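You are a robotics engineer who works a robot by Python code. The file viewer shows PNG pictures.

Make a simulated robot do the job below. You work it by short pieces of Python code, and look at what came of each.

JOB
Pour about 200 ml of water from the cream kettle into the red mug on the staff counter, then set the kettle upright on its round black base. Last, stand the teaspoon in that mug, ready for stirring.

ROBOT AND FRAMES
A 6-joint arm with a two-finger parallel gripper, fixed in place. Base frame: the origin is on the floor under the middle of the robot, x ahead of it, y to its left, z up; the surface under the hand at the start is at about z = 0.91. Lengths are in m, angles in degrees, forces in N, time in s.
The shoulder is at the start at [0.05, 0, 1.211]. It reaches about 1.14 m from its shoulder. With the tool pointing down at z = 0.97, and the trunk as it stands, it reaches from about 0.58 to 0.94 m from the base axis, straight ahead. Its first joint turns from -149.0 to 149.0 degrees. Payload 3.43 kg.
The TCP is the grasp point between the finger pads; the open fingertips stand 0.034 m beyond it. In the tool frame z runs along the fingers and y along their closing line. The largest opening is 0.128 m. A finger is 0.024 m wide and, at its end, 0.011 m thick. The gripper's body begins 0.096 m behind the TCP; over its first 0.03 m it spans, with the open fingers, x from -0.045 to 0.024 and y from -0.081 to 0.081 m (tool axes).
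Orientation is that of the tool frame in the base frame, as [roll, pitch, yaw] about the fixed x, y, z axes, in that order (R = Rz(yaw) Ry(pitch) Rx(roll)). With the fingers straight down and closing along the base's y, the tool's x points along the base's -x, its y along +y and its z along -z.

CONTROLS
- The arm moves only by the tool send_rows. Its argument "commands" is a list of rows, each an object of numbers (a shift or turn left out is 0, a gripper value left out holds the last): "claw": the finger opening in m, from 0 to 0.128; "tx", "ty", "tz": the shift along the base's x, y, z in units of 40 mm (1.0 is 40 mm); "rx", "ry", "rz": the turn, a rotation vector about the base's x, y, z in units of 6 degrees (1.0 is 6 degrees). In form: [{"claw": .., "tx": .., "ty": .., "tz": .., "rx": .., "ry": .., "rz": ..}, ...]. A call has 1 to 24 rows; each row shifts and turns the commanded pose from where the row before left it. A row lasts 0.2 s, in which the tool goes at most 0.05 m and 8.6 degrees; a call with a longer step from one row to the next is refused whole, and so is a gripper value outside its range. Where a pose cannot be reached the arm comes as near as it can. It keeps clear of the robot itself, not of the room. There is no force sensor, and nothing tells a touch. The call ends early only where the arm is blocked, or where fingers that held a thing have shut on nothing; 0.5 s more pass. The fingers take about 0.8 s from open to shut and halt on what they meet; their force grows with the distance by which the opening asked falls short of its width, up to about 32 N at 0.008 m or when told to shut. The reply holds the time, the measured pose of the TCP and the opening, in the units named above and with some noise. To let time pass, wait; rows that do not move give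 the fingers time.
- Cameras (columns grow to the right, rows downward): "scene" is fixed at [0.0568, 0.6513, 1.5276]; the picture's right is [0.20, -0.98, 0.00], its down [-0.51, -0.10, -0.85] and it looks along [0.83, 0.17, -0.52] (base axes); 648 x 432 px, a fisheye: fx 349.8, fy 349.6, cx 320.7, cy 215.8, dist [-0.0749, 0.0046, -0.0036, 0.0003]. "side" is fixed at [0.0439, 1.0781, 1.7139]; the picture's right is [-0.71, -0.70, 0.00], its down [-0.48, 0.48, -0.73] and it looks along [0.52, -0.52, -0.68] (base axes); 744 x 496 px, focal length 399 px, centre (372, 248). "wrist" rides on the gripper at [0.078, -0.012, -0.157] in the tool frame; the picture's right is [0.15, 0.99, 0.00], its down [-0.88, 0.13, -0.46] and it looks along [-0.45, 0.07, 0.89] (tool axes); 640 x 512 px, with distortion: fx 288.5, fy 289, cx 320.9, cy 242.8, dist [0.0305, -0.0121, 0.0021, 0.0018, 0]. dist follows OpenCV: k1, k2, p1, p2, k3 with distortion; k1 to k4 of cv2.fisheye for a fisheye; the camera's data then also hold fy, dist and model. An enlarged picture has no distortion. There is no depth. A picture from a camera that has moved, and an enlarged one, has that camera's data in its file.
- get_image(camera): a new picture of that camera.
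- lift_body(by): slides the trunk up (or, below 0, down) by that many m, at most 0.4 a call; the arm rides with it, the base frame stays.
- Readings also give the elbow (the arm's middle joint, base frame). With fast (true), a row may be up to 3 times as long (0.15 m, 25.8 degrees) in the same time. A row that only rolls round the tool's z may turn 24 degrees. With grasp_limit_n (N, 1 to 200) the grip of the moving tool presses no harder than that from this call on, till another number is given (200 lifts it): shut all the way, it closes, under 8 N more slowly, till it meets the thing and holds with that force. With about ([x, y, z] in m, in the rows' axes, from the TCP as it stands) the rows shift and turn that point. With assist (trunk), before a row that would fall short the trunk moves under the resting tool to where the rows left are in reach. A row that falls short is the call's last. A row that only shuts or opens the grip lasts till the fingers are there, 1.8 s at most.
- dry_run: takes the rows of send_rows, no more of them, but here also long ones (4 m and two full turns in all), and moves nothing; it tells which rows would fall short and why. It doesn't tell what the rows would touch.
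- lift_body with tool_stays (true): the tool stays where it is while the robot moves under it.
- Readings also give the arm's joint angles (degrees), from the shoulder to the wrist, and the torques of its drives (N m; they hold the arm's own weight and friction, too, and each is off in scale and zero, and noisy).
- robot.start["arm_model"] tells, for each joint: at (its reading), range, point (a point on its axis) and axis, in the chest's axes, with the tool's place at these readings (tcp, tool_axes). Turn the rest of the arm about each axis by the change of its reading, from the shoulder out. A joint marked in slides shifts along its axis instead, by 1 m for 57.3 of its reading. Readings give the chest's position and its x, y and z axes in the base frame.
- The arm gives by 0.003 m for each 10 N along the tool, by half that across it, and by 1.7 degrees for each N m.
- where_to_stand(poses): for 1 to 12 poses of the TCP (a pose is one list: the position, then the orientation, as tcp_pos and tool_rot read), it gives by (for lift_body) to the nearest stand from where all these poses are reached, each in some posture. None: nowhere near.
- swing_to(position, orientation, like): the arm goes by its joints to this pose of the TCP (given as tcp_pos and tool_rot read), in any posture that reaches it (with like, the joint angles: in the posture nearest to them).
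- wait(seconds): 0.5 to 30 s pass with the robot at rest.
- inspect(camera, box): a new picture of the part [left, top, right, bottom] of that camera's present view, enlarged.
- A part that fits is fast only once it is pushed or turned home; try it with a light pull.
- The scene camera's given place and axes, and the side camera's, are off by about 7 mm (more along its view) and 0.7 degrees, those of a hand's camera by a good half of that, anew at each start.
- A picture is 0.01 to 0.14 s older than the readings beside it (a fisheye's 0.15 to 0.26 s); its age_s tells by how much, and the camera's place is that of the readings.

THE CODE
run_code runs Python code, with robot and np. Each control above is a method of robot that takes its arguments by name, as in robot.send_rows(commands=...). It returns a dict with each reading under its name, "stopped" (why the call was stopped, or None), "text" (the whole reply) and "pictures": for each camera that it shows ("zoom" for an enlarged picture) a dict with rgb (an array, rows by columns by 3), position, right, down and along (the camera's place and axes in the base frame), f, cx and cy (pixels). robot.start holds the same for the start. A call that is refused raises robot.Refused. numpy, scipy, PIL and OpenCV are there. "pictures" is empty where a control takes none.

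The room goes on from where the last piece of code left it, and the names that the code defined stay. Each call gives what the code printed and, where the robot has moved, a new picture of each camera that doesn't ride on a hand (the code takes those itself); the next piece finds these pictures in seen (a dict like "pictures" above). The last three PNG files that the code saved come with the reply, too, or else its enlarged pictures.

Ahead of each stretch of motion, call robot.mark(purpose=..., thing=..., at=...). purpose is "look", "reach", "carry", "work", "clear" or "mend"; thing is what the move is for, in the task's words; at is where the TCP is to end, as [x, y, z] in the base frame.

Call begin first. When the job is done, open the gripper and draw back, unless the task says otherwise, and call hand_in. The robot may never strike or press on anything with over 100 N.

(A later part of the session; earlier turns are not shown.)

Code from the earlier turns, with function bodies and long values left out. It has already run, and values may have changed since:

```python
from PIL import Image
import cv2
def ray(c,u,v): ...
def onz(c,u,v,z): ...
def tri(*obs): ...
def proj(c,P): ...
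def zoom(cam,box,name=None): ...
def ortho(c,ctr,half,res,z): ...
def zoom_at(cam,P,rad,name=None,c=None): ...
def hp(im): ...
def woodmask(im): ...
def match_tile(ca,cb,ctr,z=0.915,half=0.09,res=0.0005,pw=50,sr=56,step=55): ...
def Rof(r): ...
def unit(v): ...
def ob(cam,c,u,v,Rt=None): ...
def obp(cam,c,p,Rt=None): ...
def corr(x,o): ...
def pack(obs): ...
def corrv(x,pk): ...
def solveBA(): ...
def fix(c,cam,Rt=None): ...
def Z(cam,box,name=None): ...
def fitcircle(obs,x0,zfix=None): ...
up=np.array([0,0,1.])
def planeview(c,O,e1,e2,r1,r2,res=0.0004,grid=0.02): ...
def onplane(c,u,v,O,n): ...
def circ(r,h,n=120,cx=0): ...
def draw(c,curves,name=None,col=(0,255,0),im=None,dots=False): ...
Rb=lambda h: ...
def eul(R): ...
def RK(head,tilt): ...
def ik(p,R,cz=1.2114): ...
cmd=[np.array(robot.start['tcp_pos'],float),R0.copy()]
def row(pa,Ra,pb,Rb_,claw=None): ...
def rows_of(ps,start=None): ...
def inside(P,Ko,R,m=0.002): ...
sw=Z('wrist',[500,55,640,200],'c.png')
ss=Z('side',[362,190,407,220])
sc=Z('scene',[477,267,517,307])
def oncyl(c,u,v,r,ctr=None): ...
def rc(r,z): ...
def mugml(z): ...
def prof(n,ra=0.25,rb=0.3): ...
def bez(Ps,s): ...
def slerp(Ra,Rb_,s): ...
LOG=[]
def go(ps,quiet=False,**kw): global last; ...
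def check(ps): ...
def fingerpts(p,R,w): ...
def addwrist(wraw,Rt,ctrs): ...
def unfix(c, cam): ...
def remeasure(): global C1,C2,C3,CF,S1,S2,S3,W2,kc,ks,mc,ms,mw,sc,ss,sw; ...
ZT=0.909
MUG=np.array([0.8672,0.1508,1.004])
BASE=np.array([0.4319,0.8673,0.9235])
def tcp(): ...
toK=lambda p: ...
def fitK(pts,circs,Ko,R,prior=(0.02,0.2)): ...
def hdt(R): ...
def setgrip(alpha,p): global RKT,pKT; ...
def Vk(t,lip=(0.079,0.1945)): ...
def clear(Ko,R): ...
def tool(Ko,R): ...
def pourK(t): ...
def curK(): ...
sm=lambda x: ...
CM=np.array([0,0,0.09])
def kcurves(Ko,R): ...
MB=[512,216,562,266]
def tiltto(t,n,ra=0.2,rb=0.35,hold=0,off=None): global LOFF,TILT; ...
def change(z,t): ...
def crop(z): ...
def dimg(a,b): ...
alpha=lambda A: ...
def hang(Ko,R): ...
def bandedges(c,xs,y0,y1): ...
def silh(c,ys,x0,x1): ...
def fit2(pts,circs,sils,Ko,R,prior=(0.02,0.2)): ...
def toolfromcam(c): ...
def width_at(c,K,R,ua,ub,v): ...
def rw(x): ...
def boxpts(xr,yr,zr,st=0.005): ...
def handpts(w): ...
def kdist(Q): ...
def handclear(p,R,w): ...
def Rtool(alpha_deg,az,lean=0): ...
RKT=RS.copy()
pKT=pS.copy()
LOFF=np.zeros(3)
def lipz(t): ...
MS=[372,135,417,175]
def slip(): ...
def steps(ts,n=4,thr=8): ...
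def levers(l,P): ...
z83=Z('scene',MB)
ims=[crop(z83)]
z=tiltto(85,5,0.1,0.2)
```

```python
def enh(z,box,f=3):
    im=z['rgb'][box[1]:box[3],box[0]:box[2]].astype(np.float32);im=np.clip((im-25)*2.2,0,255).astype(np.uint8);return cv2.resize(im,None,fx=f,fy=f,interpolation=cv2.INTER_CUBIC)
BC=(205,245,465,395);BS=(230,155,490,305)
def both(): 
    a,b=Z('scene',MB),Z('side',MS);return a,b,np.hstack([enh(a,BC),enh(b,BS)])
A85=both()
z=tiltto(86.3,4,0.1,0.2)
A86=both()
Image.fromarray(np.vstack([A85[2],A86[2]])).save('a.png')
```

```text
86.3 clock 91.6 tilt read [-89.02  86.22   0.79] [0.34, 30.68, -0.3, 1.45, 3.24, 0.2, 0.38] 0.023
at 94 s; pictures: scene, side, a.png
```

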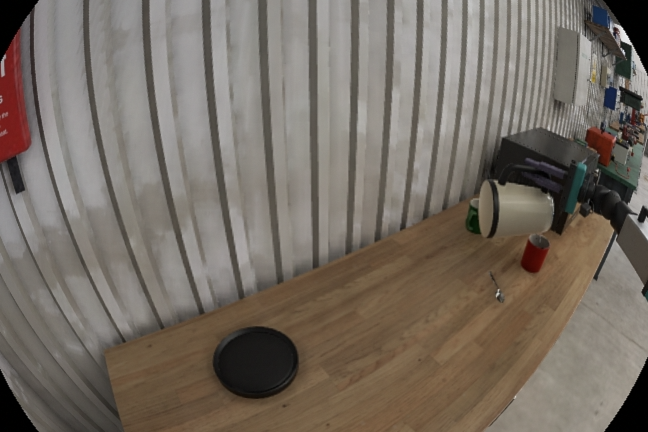

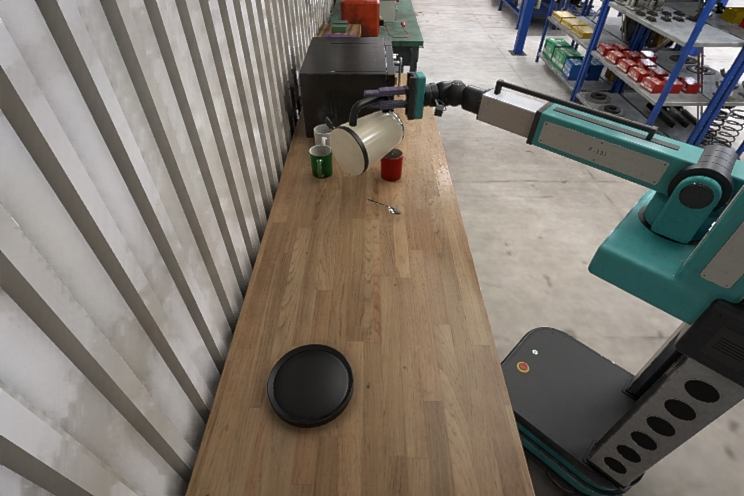

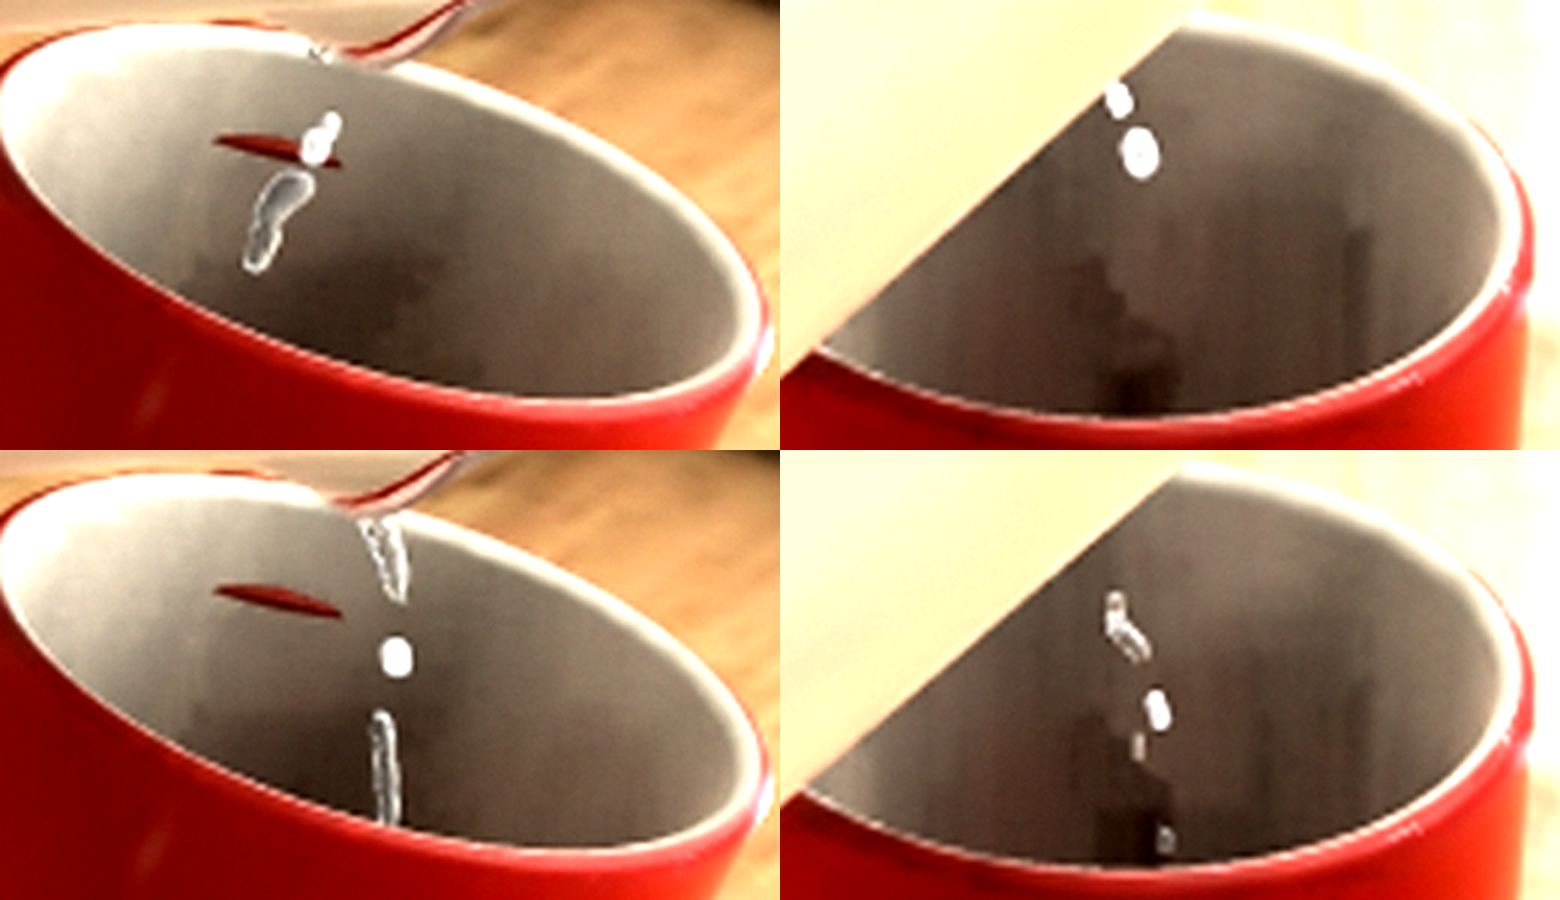

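```python
def weigh():
    Ls=[l for l in LOG if 47.5<l['clock']];T=[];A=[];G=[];TT=[]
    for l in Ls:
        p,R=np.array(l['tcp_pos']),Rof(l['tool_rot']);Rk=R@RKT.T;Ko=p-Rk@pKT
        T.append(np.array(l['joint torques'])[[1,4,5,6]]);A.append(levers(l,Ko+Rk@[0,0,0.045]));G.append(levers(l,p-0.15*R[:,2]));TT.append(np.degrees(np.arccos(Rk[2,2])))
    T,A,G=map(np.array,(T,A,G));ref=np.array([l['clock']<64 for l in Ls])
    r0=T[:,0]-10*A[:,0]-35*(G[:,0]);r1=T[:,1]-9.7*A[:,1]-8*G[:,1]
    r0-=r0[ref].mean();r1-=r1[ref].mean()
    for t,a,b,l in zip(TT,r0/A[:,0],r1/A[:,1],Ls):print(round(t,1),l['clock'],round(-a*102),round(-b*102),l['joint angles'][1])
weigh()
A86b=both();Image.fromarray(A86b[2]).save('a.png')
for c in A86b[:2]:
    o=c['position'];D=np.hypot(*(MUG-o)[:2]);zv=MUG[2]-(0.0368+0.0353)*(o[2]-MUG[2])/(D-0.0368);print('visible to',zv,mugml(zv+0.0007))
```

```text
63.7 48.1 52 -14 94.9
66.9 49.3 0 -23 94.4
69.0 51.4 -3 62 94.2
70.6 54.1 10 12 94.1
73.7 56.6 1 20 93.6
76.0 59.1 -33 -10 93.2
78.0 61.1 -56 4 93.0
79.8 63.0 29 -45 92.7
83.0 71.7 58 -2 92.2
84.8 81.4 32 23 91.9
86.2 91.6 86 67 91.6
visible to 0.9630684249200498 175.789927465257
visible to 0.9617578766161844 170.7002969954962
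at 99 s; pictures: a.png
```

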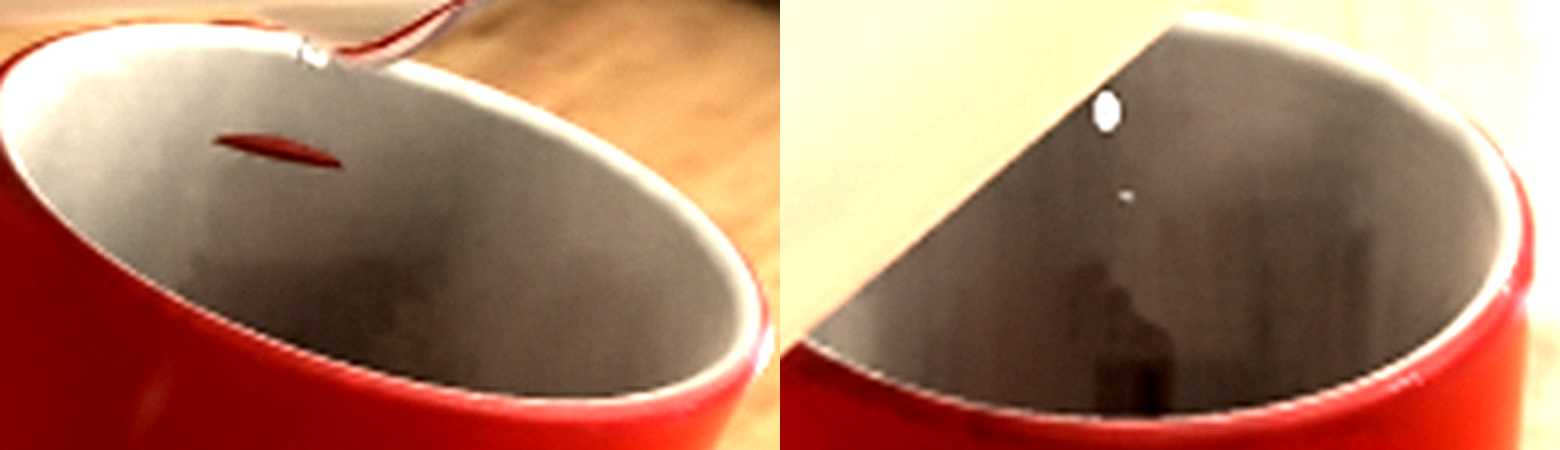

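```python
z=tiltto(88,4,0.1,0.2)
A88=both();A88b=both()
Image.fromarray(np.vstack([A88[2],A88b[2]])).save('a.png');weigh()
```

```text
88 clock 103.2 tilt read [-85.53  87.74   4.28] [0.71, 30.4, -0.37, 1.34, 3.16, 0.03, 0.43] 0.023
63.7 48.1 52 -14 94.9
66.9 49.3 0 -23 94.4
69.0 51.4 -3 62 94.2
70.6 54.1 10 12 94.1
73.7 56.6 1 20 93.6
76.0 59.1 -33 -10 93.2
78.0 61.1 -56 4 93.0
79.8 63.0 29 -45 92.7
83.0 71.7 58 -2 92.2
84.8 81.4 32 23 91.9
86.2 91.6 86 67 91.6
87.7 103.2 118 116 91.3
at 107 s; pictures: scene, side, a.png
```

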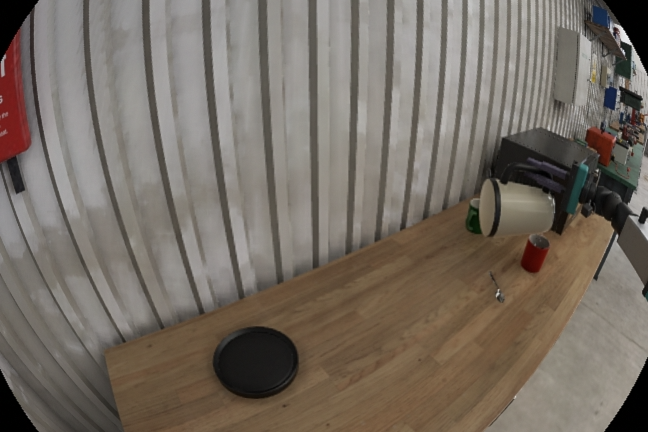

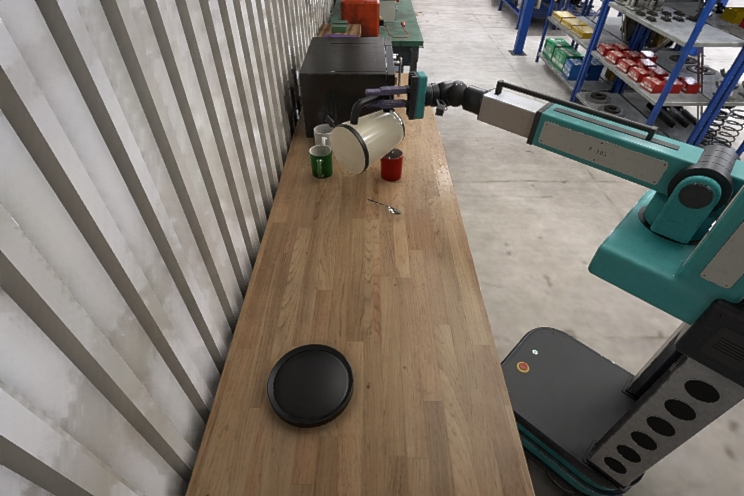

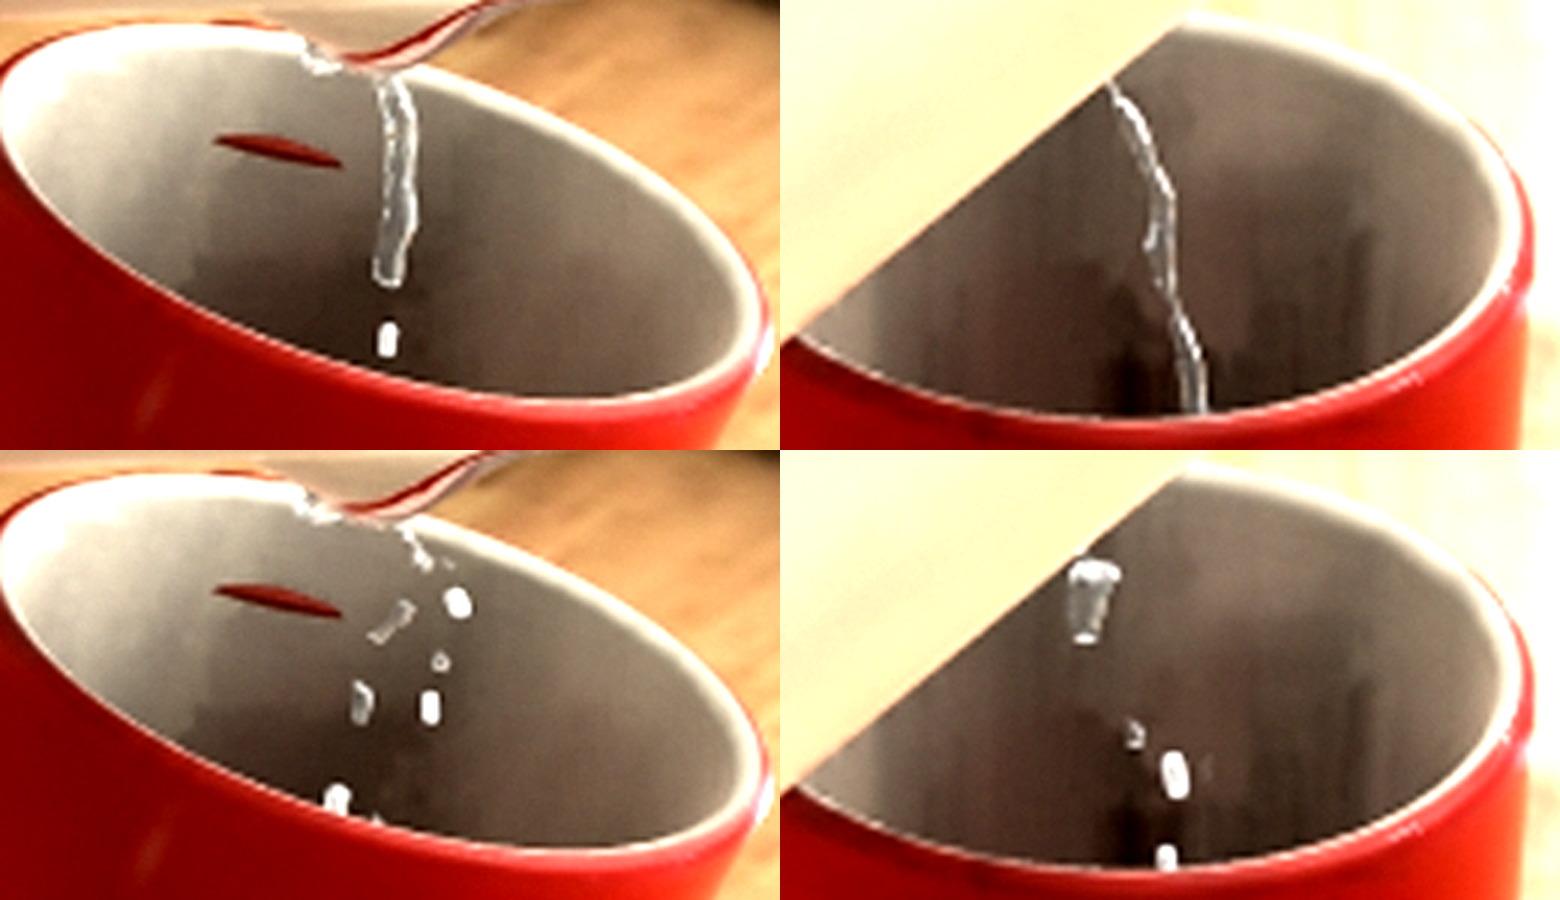

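```python
A88c=both();Image.fromarray(A88c[2]).save('a.png');Image.fromarray(A88c[0]['rgb']).save('b.png')
```

```text
at 112 s; pictures: a.png, b.png
```

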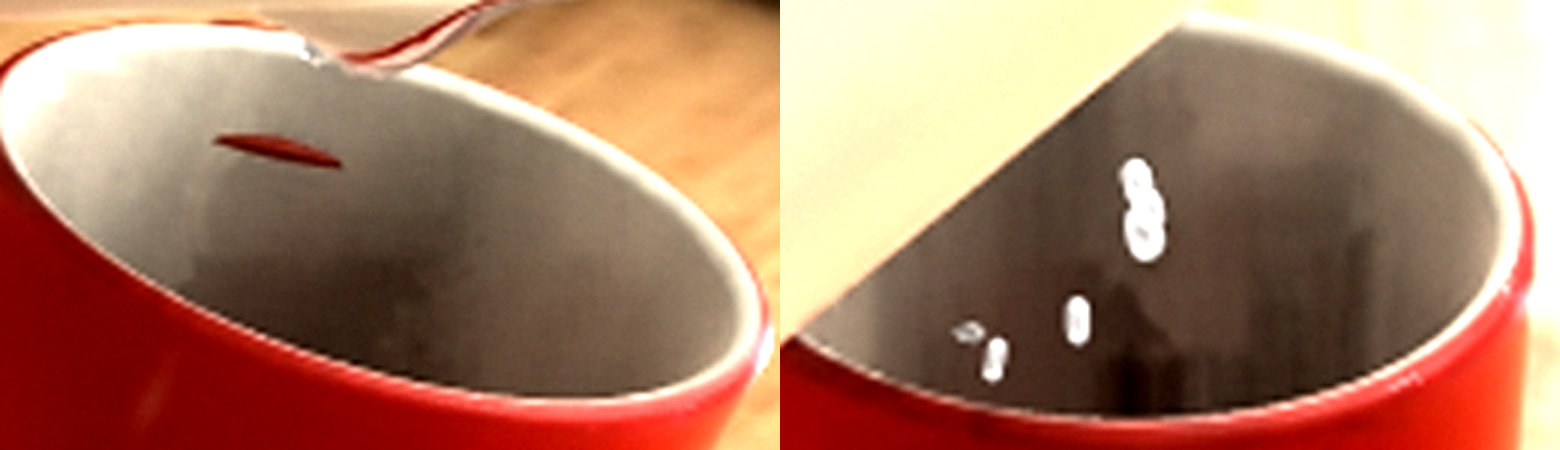

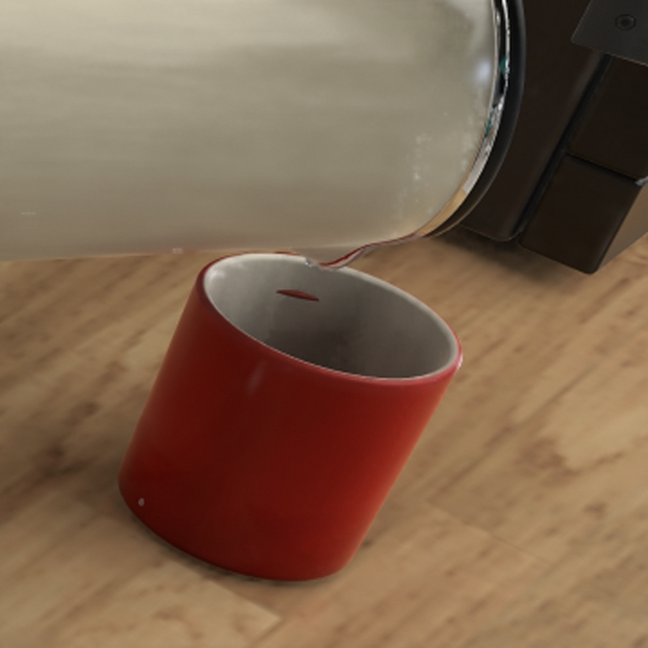

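```python
z=tiltto(90,4,0.1,0.2,off=LOFF+[0,-0.005,-0.002])
A90=both();A90b=both()
Image.fromarray(np.vstack([A90[2],A90b[2]])).save('a.png');weigh()
Z('side',[350,140,430,205],'b.png');
```

```text
90 clock 117.5 tilt read [-67.91  89.57  21.92] [0.42, 30.17, -0.36, 0.59, 3.15, -0.01, 0.44] 0.023
63.7 48.1 52 -14 94.9
66.9 49.3 0 -23 94.4
69.0 51.4 -3 62 94.2
70.6 54.1 10 12 94.1
73.7 56.6 1 20 93.6
76.0 59.1 -33 -10 93.2
78.0 61.1 -56 4 93.0
79.8 63.0 29 -45 92.7
83.0 71.7 58 -2 92.2
84.8 81.4 32 23 91.9
86.2 91.6 86 67 91.6
87.7 103.2 118 116 91.3
89.6 117.5 134 144 90.7
at 122 s; pictures: scene, side, a.png, b.png
```

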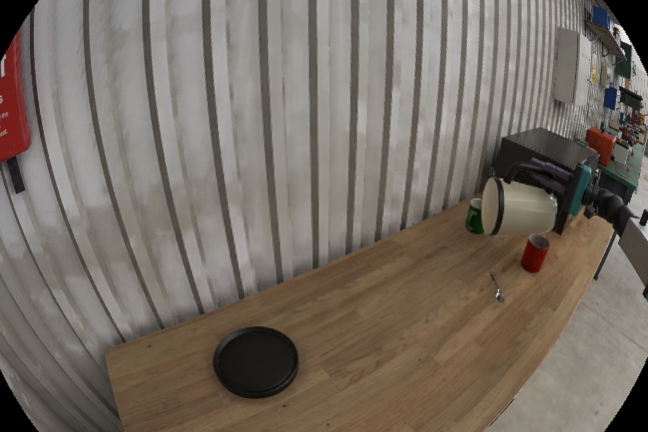

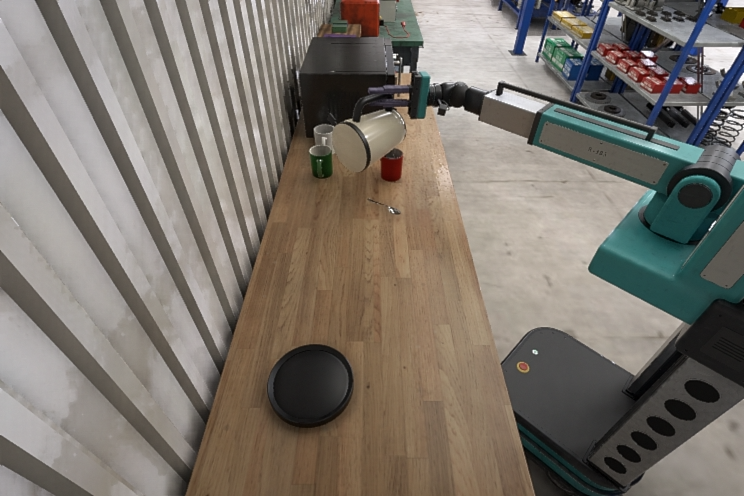

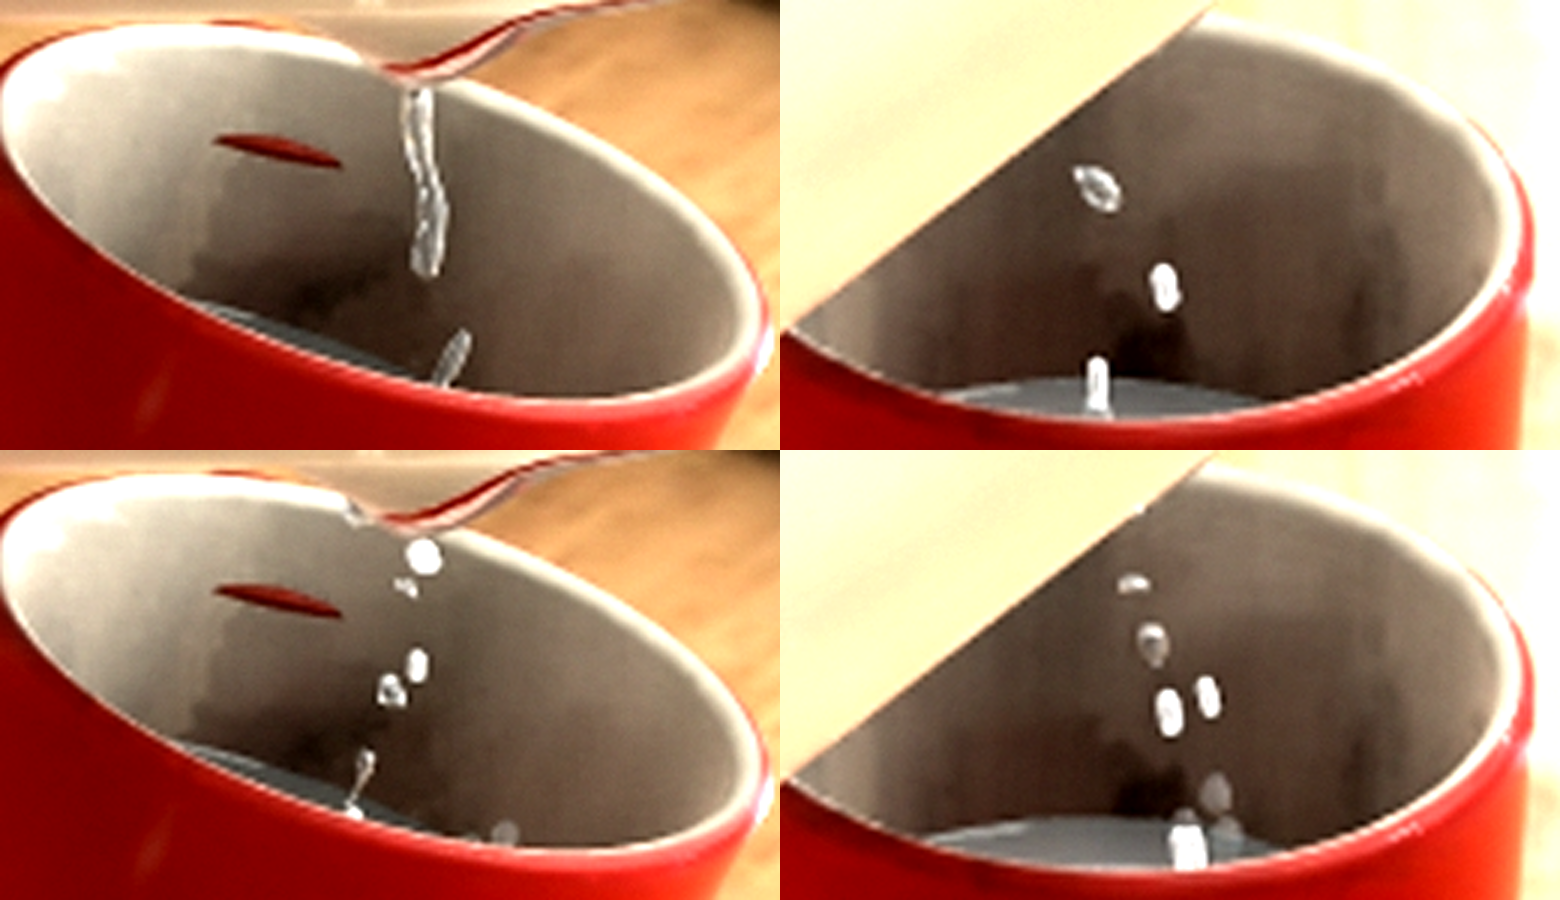

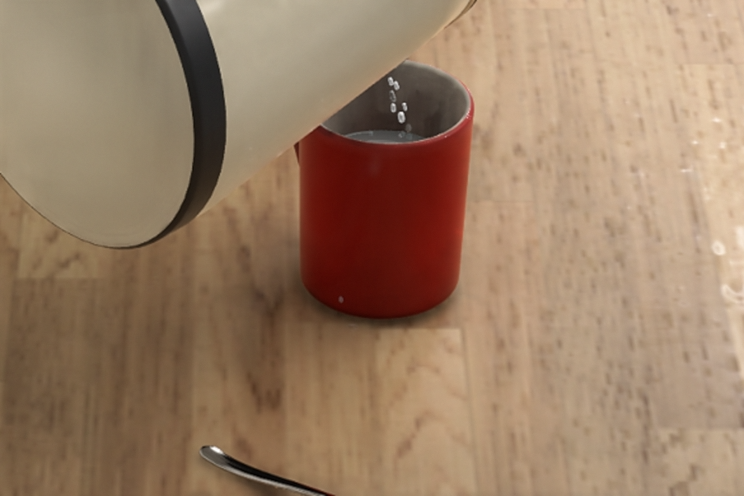

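```python
def level(c,us,v0,v1):
    im=cv2.GaussianBlur(c['rgb'].astype(np.float32),(0,0),0.9);b=im[...,2]-0.8*im[...,0];zs=[]
    for u in us:
        d=np.gradient(b[v0:v1,u]);v=v0+d.argmax();zs.append(oncyl(c,u,v,0.0353)[2])
    z=np.median(zs);return round(z,4),round(mugml(z+0.0007)),np.round(np.percentile(zs,[25,75]),4)
print(level(A90[1],range(310,380,3),262,290),level(A90b[1],range(310,380,3),262,290))
zs=Z('side',MS);print(level(zs,range(310,380,3),260,290))
Image.fromarray(enh(zs,BS)).save('a.png')
```

```text
(np.float64(0.9663), 188, array([0.9662, 0.9665])) (np.float64(0.9675), 193, array([0.9675, 0.9677]))
(np.float64(0.9702), 204, array([0.97  , 0.9704]))
at 127 s; pictures: a.png
```

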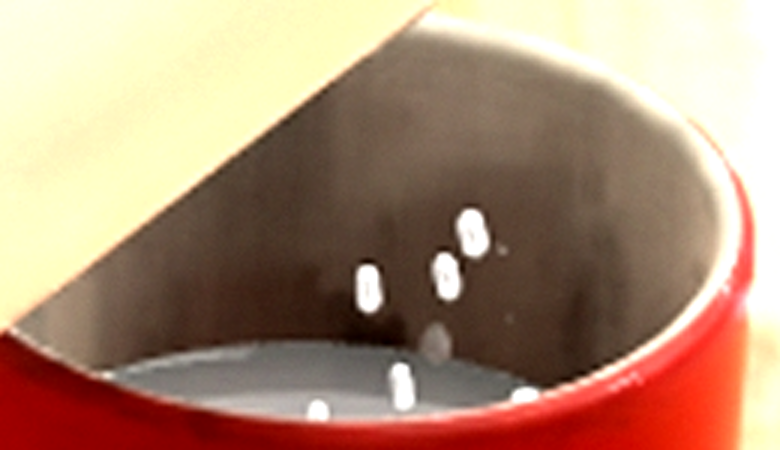

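```python
z=tiltto(52,8,0.2,0.35)
zs=Z('side',MS);zc=Z('scene',MB);print(level(zs,range(320,380,3),258,290),level(zc,range(300,325,2),335,352))
Image.fromarray(np.hstack([enh(zc,BC),enh(zs,BS)])).save('a.png');print(slip())
HB=-32
Ks,Rs_=curK();h0,t0,_=hdt(Rs_);Ke,Re=BASE+[0,0,0.028],RK(HB,-0.7);s=prof(24,0.2,0.28)
a=Ks+Rs_@CM;b=Ke+Re@CM
P=bez([a,a+[-0.08,0.13,0.0],b+[0.1,-0.1,0.05],b],s)
ps=[];cl=[]
for p,si in zip(P,s):
    R=RK(h0+(HB-h0)*si,-0.7+(t0+0.7)*(1-min(si/0.62,1))**1.7);Ko=p-R@CM;ps.append(tool(Ko,R));cl.append(np.r_[clear(Ko,R),np.hypot(*(Ko-BASE)[:2])])
cl=np.array(cl);print(cl.T.round(3));print(ik(*ps[-1]));check(ps)
```

```text
52 clock 133.3 tilt read [-89.69  52.88   0.09] [1.27, 30.17, -0.4, 4.77, 1.5, 2.16, -0.06] 0.023
(np.float64(0.9709), 206, array([0.9708, 0.971 ])) (np.float64(0.9709), 206, array([0.9708, 0.971 ]))
(0, 0, 0.99)
[[0.03  0.029 0.028 0.029 0.032 0.036 0.041 0.047 0.053 0.058 0.063 0.067
  0.069 0.069 0.068 0.067 0.065 0.062 0.057 0.052 0.048 0.044 0.042 0.042]
 [0.037 0.043 0.06  0.088 0.124 0.164 0.205 0.247 0.285 0.32  0.354 0.388
  0.424 0.461 0.5   0.538 0.576 0.615 0.65  0.679 0.699 0.711 0.717 0.719]
 [0.047 0.054 0.069 0.093 0.122 0.153 0.186 0.219 0.252 0.286 0.318 0.352
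  0.387 0.423 0.461 0.499 0.538 0.576 0.611 0.64  0.661 0.673 0.679 0.681]
 [0.659 0.65  0.631 0.602 0.57  0.537 0.504 0.472 0.439 0.406 0.372 0.336
  0.3   0.262 0.223 0.184 0.145 0.106 0.07  0.041 0.02  0.008 0.002 0.   ]]
[75.827  4.804  0.83  -9.908 60.013]
max step 0.05186822209875369 7.366851656433152 every row is in reach
at 133 s; pictures: scene, side, a.png
```

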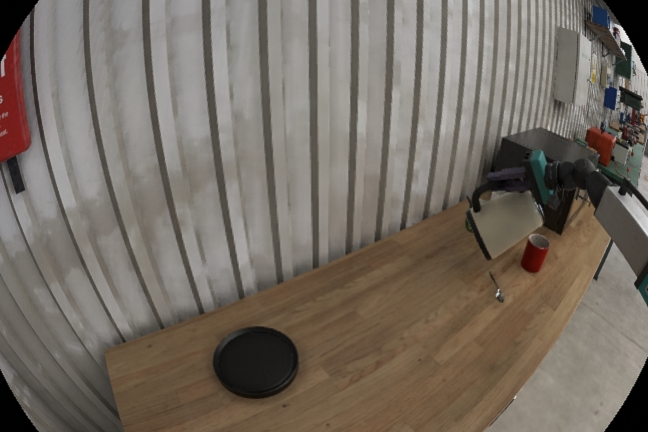

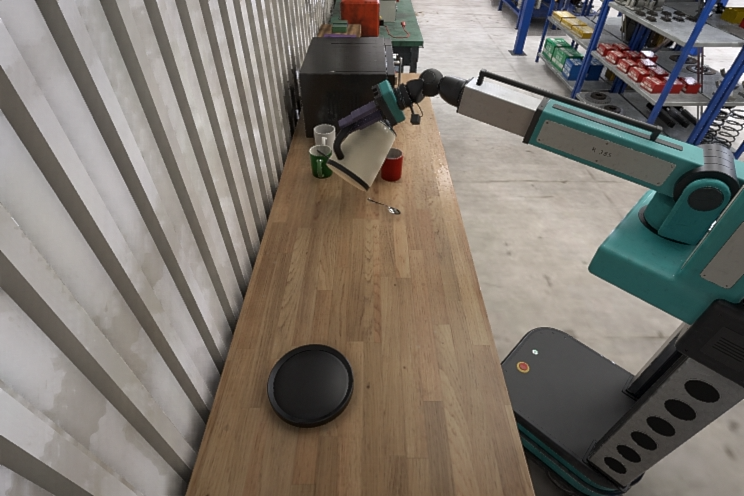

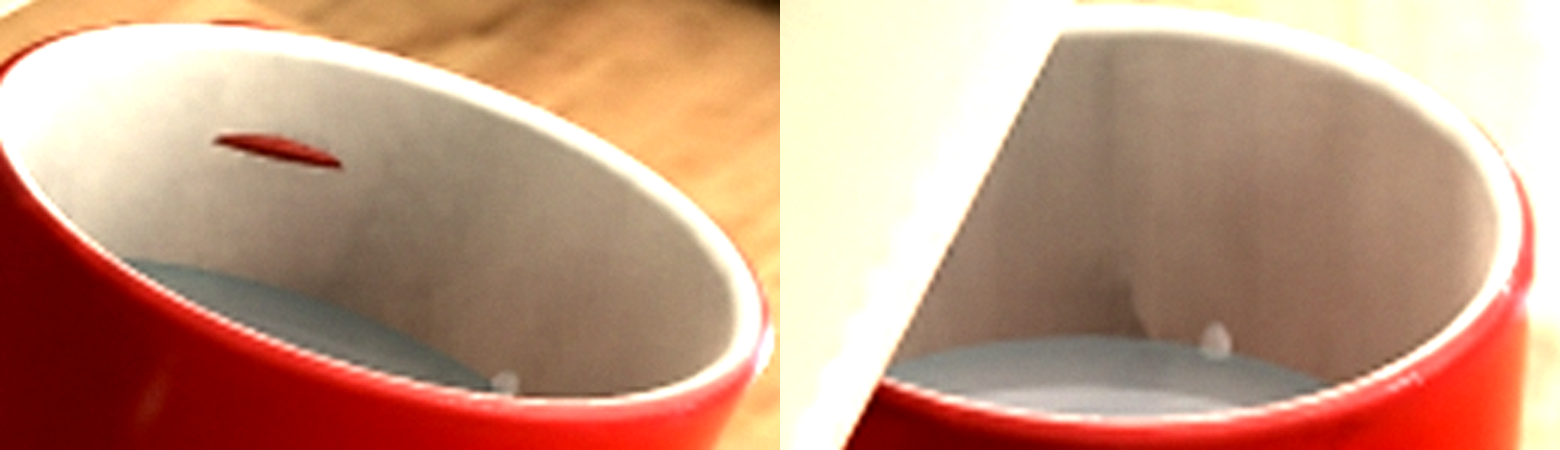

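```python
s=prof(24,0.17,0.25);CM2=np.array([-0.05,0,0.11])
a=Ks+Rs_@CM2;b=Ke+Re@CM2
P=bez([a,a+[-0.07,0.15,0.0],b+[0.1,-0.1,0.05],b],s)
ps=[];cl=[]
for p,si in zip(P,s):
    R=RK(h0+(HB-h0)*si,-0.7+(t0+0.7)*(1-min(si/0.7,1))**1.7);Ko=p-R@CM2;ps.append(tool(Ko,R));cl.append(np.r_[clear(Ko,R),np.hypot(*(Ko-BASE)[:2])])
cl=np.array(cl);print(cl.T.round(3))
if check(ps) and cl[:,:3].min()>0.027:
    robot.mark(purpose='carry',thing='cream kettle, onto its round black base',at=(ps[-1][0]-[0,0,0.028]).tolist())
    go(ps);print(slip())
    bw=Z('wrist',[0,0,400,320]);bc=Z('scene',[190,290,325,410]);bs=Z('side',[235,325,395,440])
    bcur=[BASE+circ(0.0795,0),BASE+circ(0.0895,0.007)]
    for c,n in((bw,'c.png'),(bc,'a.png'),(bs,'b.png')):
        im=draw(c,bcur,col=(255,0,255));draw(c,kcurves(*curK())[:2],n,im=im)
```

```text
[[0.03  0.03  0.03  0.033 0.036 0.041 0.047 0.053 0.059 0.065 0.07  0.075
  0.078 0.079 0.077 0.074 0.071 0.066 0.061 0.055 0.049 0.044 0.042 0.042]
 [0.037 0.045 0.063 0.092 0.126 0.162 0.199 0.237 0.274 0.308 0.342 0.375
  0.409 0.444 0.481 0.52  0.559 0.598 0.636 0.67  0.695 0.71  0.717 0.719]
 [0.047 0.055 0.071 0.096 0.123 0.152 0.181 0.212 0.244 0.276 0.308 0.34
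  0.374 0.408 0.445 0.483 0.521 0.56  0.599 0.632 0.657 0.672 0.679 0.681]
 [0.659 0.649 0.628 0.599 0.569 0.539 0.509 0.478 0.447 0.416 0.383 0.349
  0.314 0.278 0.241 0.202 0.162 0.122 0.083 0.049 0.024 0.009 0.002 0.   ]]
max step 0.04619523853044117 6.515002444043648 every row is in reach
clock: 139.4
tcp_pos: [0.3218, 0.9305, 1.0825]
tool_rot: [177.1, 35.8, -123.4]
grip_width: 0.023
joint angles: [-75.9, 95.0, 0.0, 17.8, -9.8, -60.1, 20.7]
joint torques: [-0.15, 35.45, -0.38, 3.1, -1.36, 1.87, -0.48]
elbow: [0.2291, 0.7054, 1.2741]
joints allow a turn about the tool's z of: [150.0, -190.0]
trunk travel left (down, up): [-0.686, 0.024]
chest position: [0.0007, 0.0011, 1.2106]
chest axes: [[1.0, 0.0, -0.0003], [0.0, 1.0, -0.0009], [0.0003, 0.0009, 1.0]]
err [-0.0006  0.0017  0.0004] [-0.11  0.13  0.3 ] stopped None
(1, -1, 0.94)
at 139 s; pictures: scene, side, c.png, a.png, b.png
```

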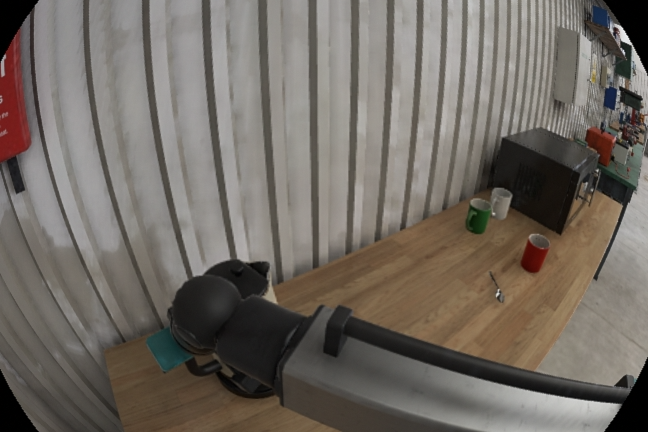

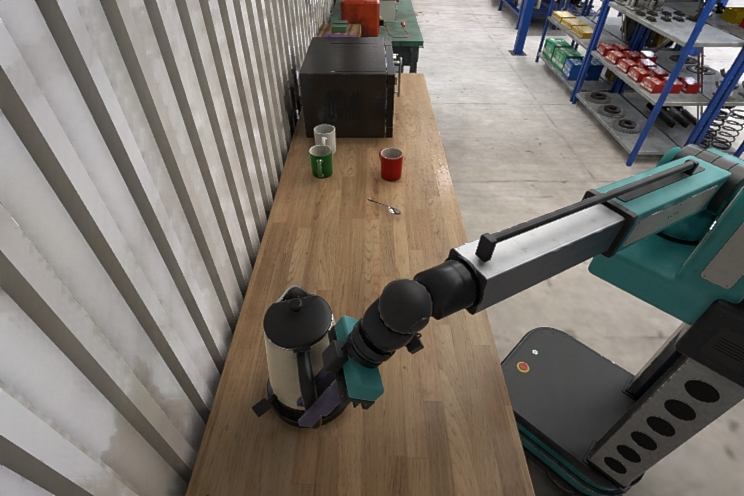

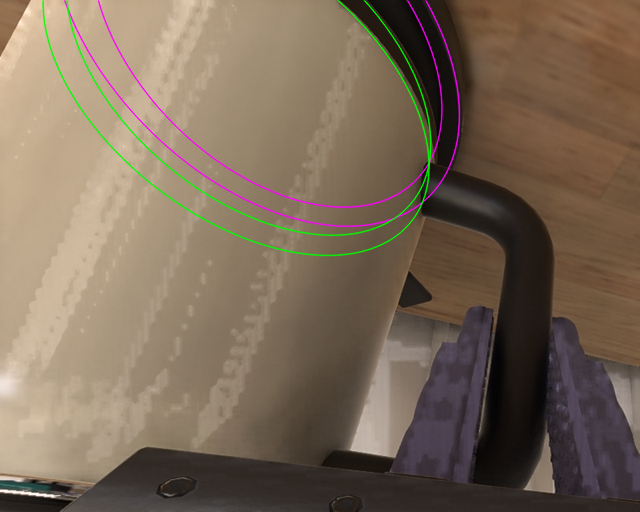

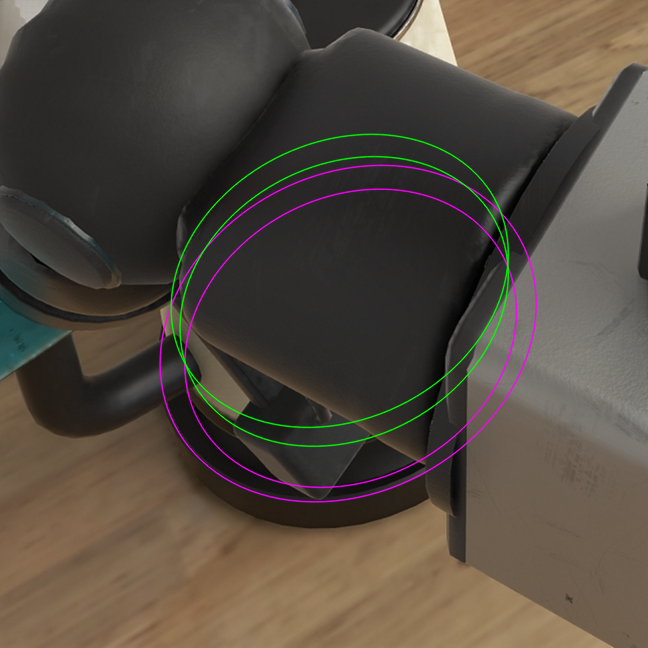

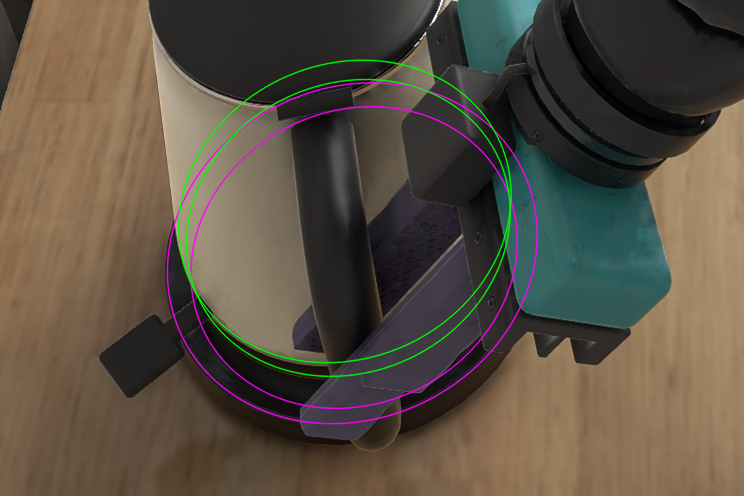

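```python
bb=bandedges(bs,[],0,1)
pts=[(bs,99,358,'sw_of'),(bs,155,313,'sw_if'),(bs,183,353,'sw_in'),(bs,127,398,'sw_on'),(bs,277,110,'hL'),(bs,352,97,'hR')]
e1=[(x,int(y0+np.gradient(cv2.cvtColor(bs['rgb'],cv2.COLOR_RGB2GRAY).astype(float)[y0:y0+30,x]).argmin())) for x,y0 in((230,322),(255,338),(280,346),(310,350))]
e2=silh(bw,[10],335,362)+silh(bw,[50],370,400)+silh(bw,[100],402,425)
print(e1,e2)
Kb,Rb2=fit2(pts,[(bs,e1,0.078,0.016),(bw,e2,0.078,0.016)],[(bs,silh(bs,[100],150,175)+silh(bs,[200],160,185))],*curK(),prior=(0.004,0.02))
print(Kb,hdt(Rb2),Kb-BASE)
off=(Kb-BASE)*[1,1,0]
if np.linalg.norm(off)<0.005:
    p0,Rc=cmd[0].copy(),cmd[1].copy();s=prof(8,0.2,0.6)
    pe=p0-off+[0,0,0.9215-Kb[2]]
    ps=[(p0-off*min(1,si*1.7)+[0,0,(pe[2]-p0[2])*si],Rc) for si in s]
    robot.mark(purpose='carry',thing='cream kettle, onto its round black base',at=pe.tolist())
    go(ps);print(slip())
    bw2=Z('wrist',[150,0,400,200]);bs2=Z('side',[245,360,345,435])
    for c,n in((bw2,'c.png'),(bs2,'b.png')):
        im=(255*(c['rgb']/255)**0.6).astype(np.uint8);Image.fromarray(np.hstack([im,draw(c,[BASE+circ(0.078,0.016)],im=im.copy())])).save(n)
```

```text
[(230, 335), (255, 350), (280, 360), (310, 365)] [(351, 10), (387, 50), (418, 100)]
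rms mm 0.4687370644429654
[0.43   0.8679 0.9519] [-32.13  -0.72  -0.45] [-0.0019  0.0006  0.0284]
clock: 141.2
tcp_pos: [0.3231, 0.9284, 1.0561]
tool_rot: [177.6, 36.5, -123.2]
grip_width: 0.023
joint angles: [-75.8, 92.9, 0.0, 17.6, -10.4, -57.8, 20.9]
joint torques: [2.44, 22.81, -0.29, -0.22, -1.25, -0.32, -0.29]
elbow: [0.2279, 0.7042, 1.2485]
joints allow a turn about the tool's z of: [150.0, -190.0]
trunk travel left (down, up): [-0.686, 0.024]
chest position: [0.0006, 0.0014, 1.2118]
chest axes: [[1.0, 0.0, 0.0004], [0.0, 1.0, -0.0001], [-0.0004, 0.0001, 1.0]]
err [-0.0011  0.0002  0.0045] [ 0.25 -0.59  0.21] stopped None
(1, -4, 0.86)
at 141 s; pictures: scene, side, c.png, b.png
```

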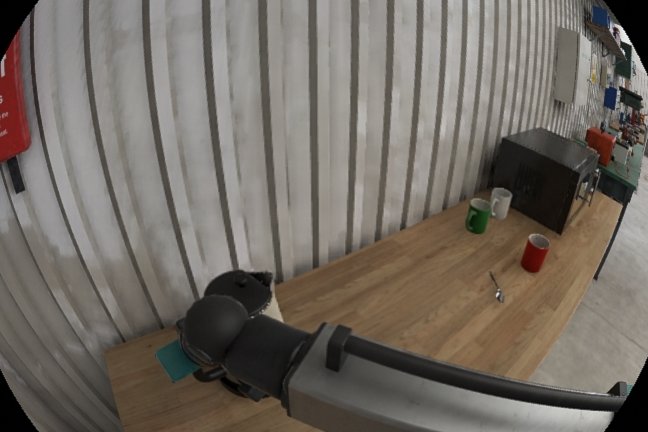

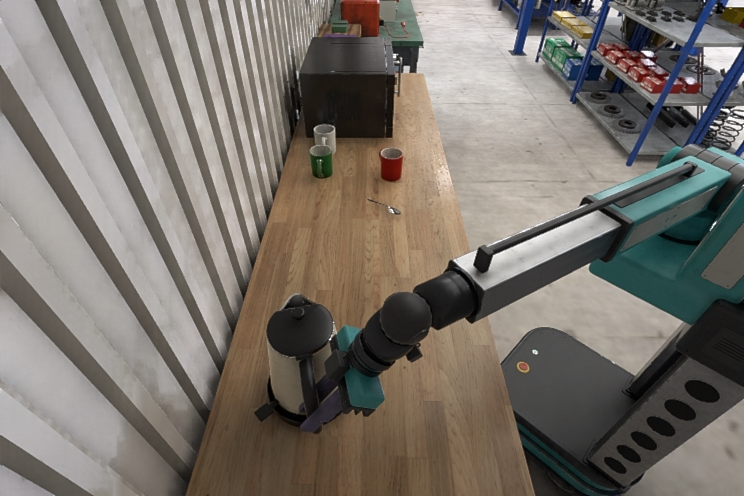

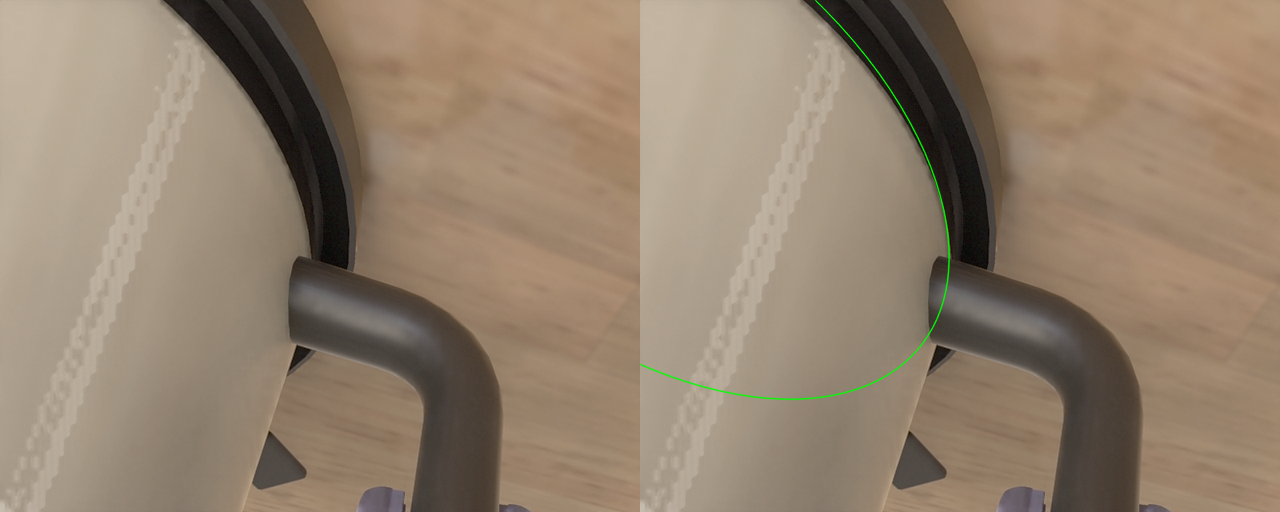

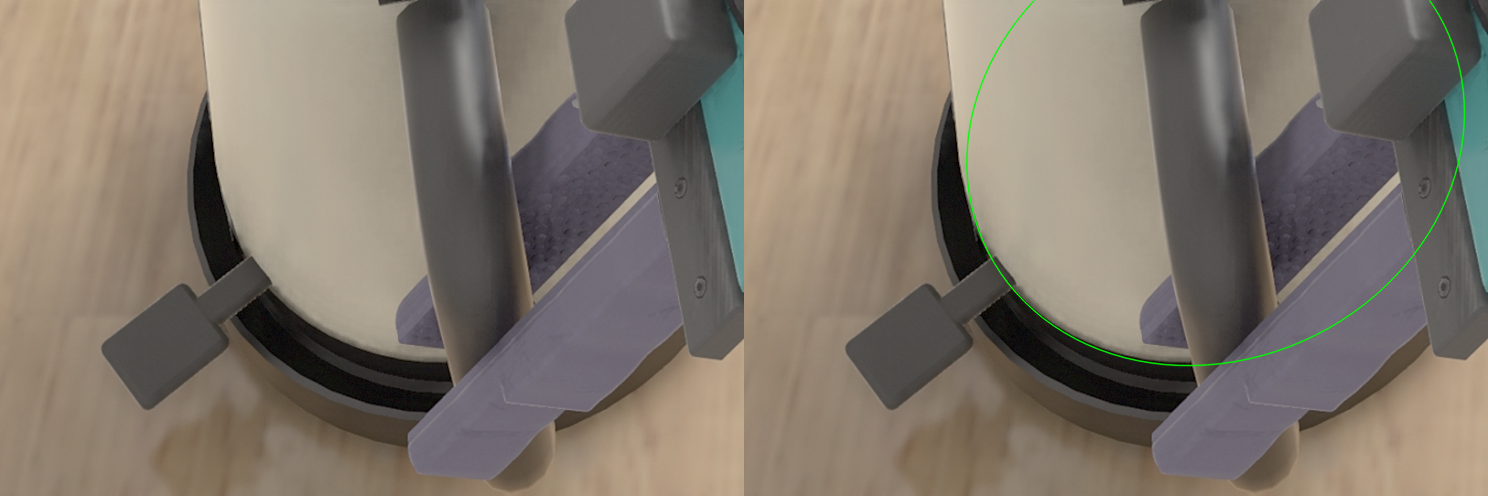

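```python
ss2=Z('side',[362,190,407,220]);sc2=Z('scene',[477,267,517,307])
print('spoon moved?',np.abs(ss2['rgb'].astype(int)-ss['rgb']).mean())
E,e=tri((ss,100,150),(sc,(916-744)*648/496,138*648/496),(sw,240,491));print(E,e)
N,e=tri((ss,444,285),(sc,(995-744)*648/496,261*648/496),(sw,392,208));print(N,e)
Tp,e=tri((ss,632,381),(sc,(1043-744)*648/496,342*648/496),(sw,470,38));print(Tp,e)
ex=unit((E-Tp)*[1,1,0]);ey=np.cross(up,ex);print(np.degrees(np.arctan2(ex[1],ex[0])))
O=np.r_[E[:2],ZT]
ims=[planeview(c,O,ex,up,(-0.15,0.01),(-0.015,0.035),res=0.000125,grid=0.01) for c in(ss2,sw)]
Image.fromarray(np.vstack(ims)).save('a.png')
ims=[planeview(c,O+[0,0,0.004],ex,ey,(-0.15,0.01),(-0.025,0.03),res=0.000125,grid=0.01) for c in(sc2,sw)]
Image.fromarray(np.vstack(ims)).save('b.png')
```

```text
spoon moved? 12.502554486067753
[0.8284 0.3087 0.9103] [0.0002, 0.0003, 0.0001]
[0.7349 0.3018 0.9215] [0.0007, 0.0005, 0.0003]
[0.6885 0.2972 0.9216] [0.0013, 0.0019, 0.0018]
4.680191236617396
at 141 s; pictures: a.png, b.png
```

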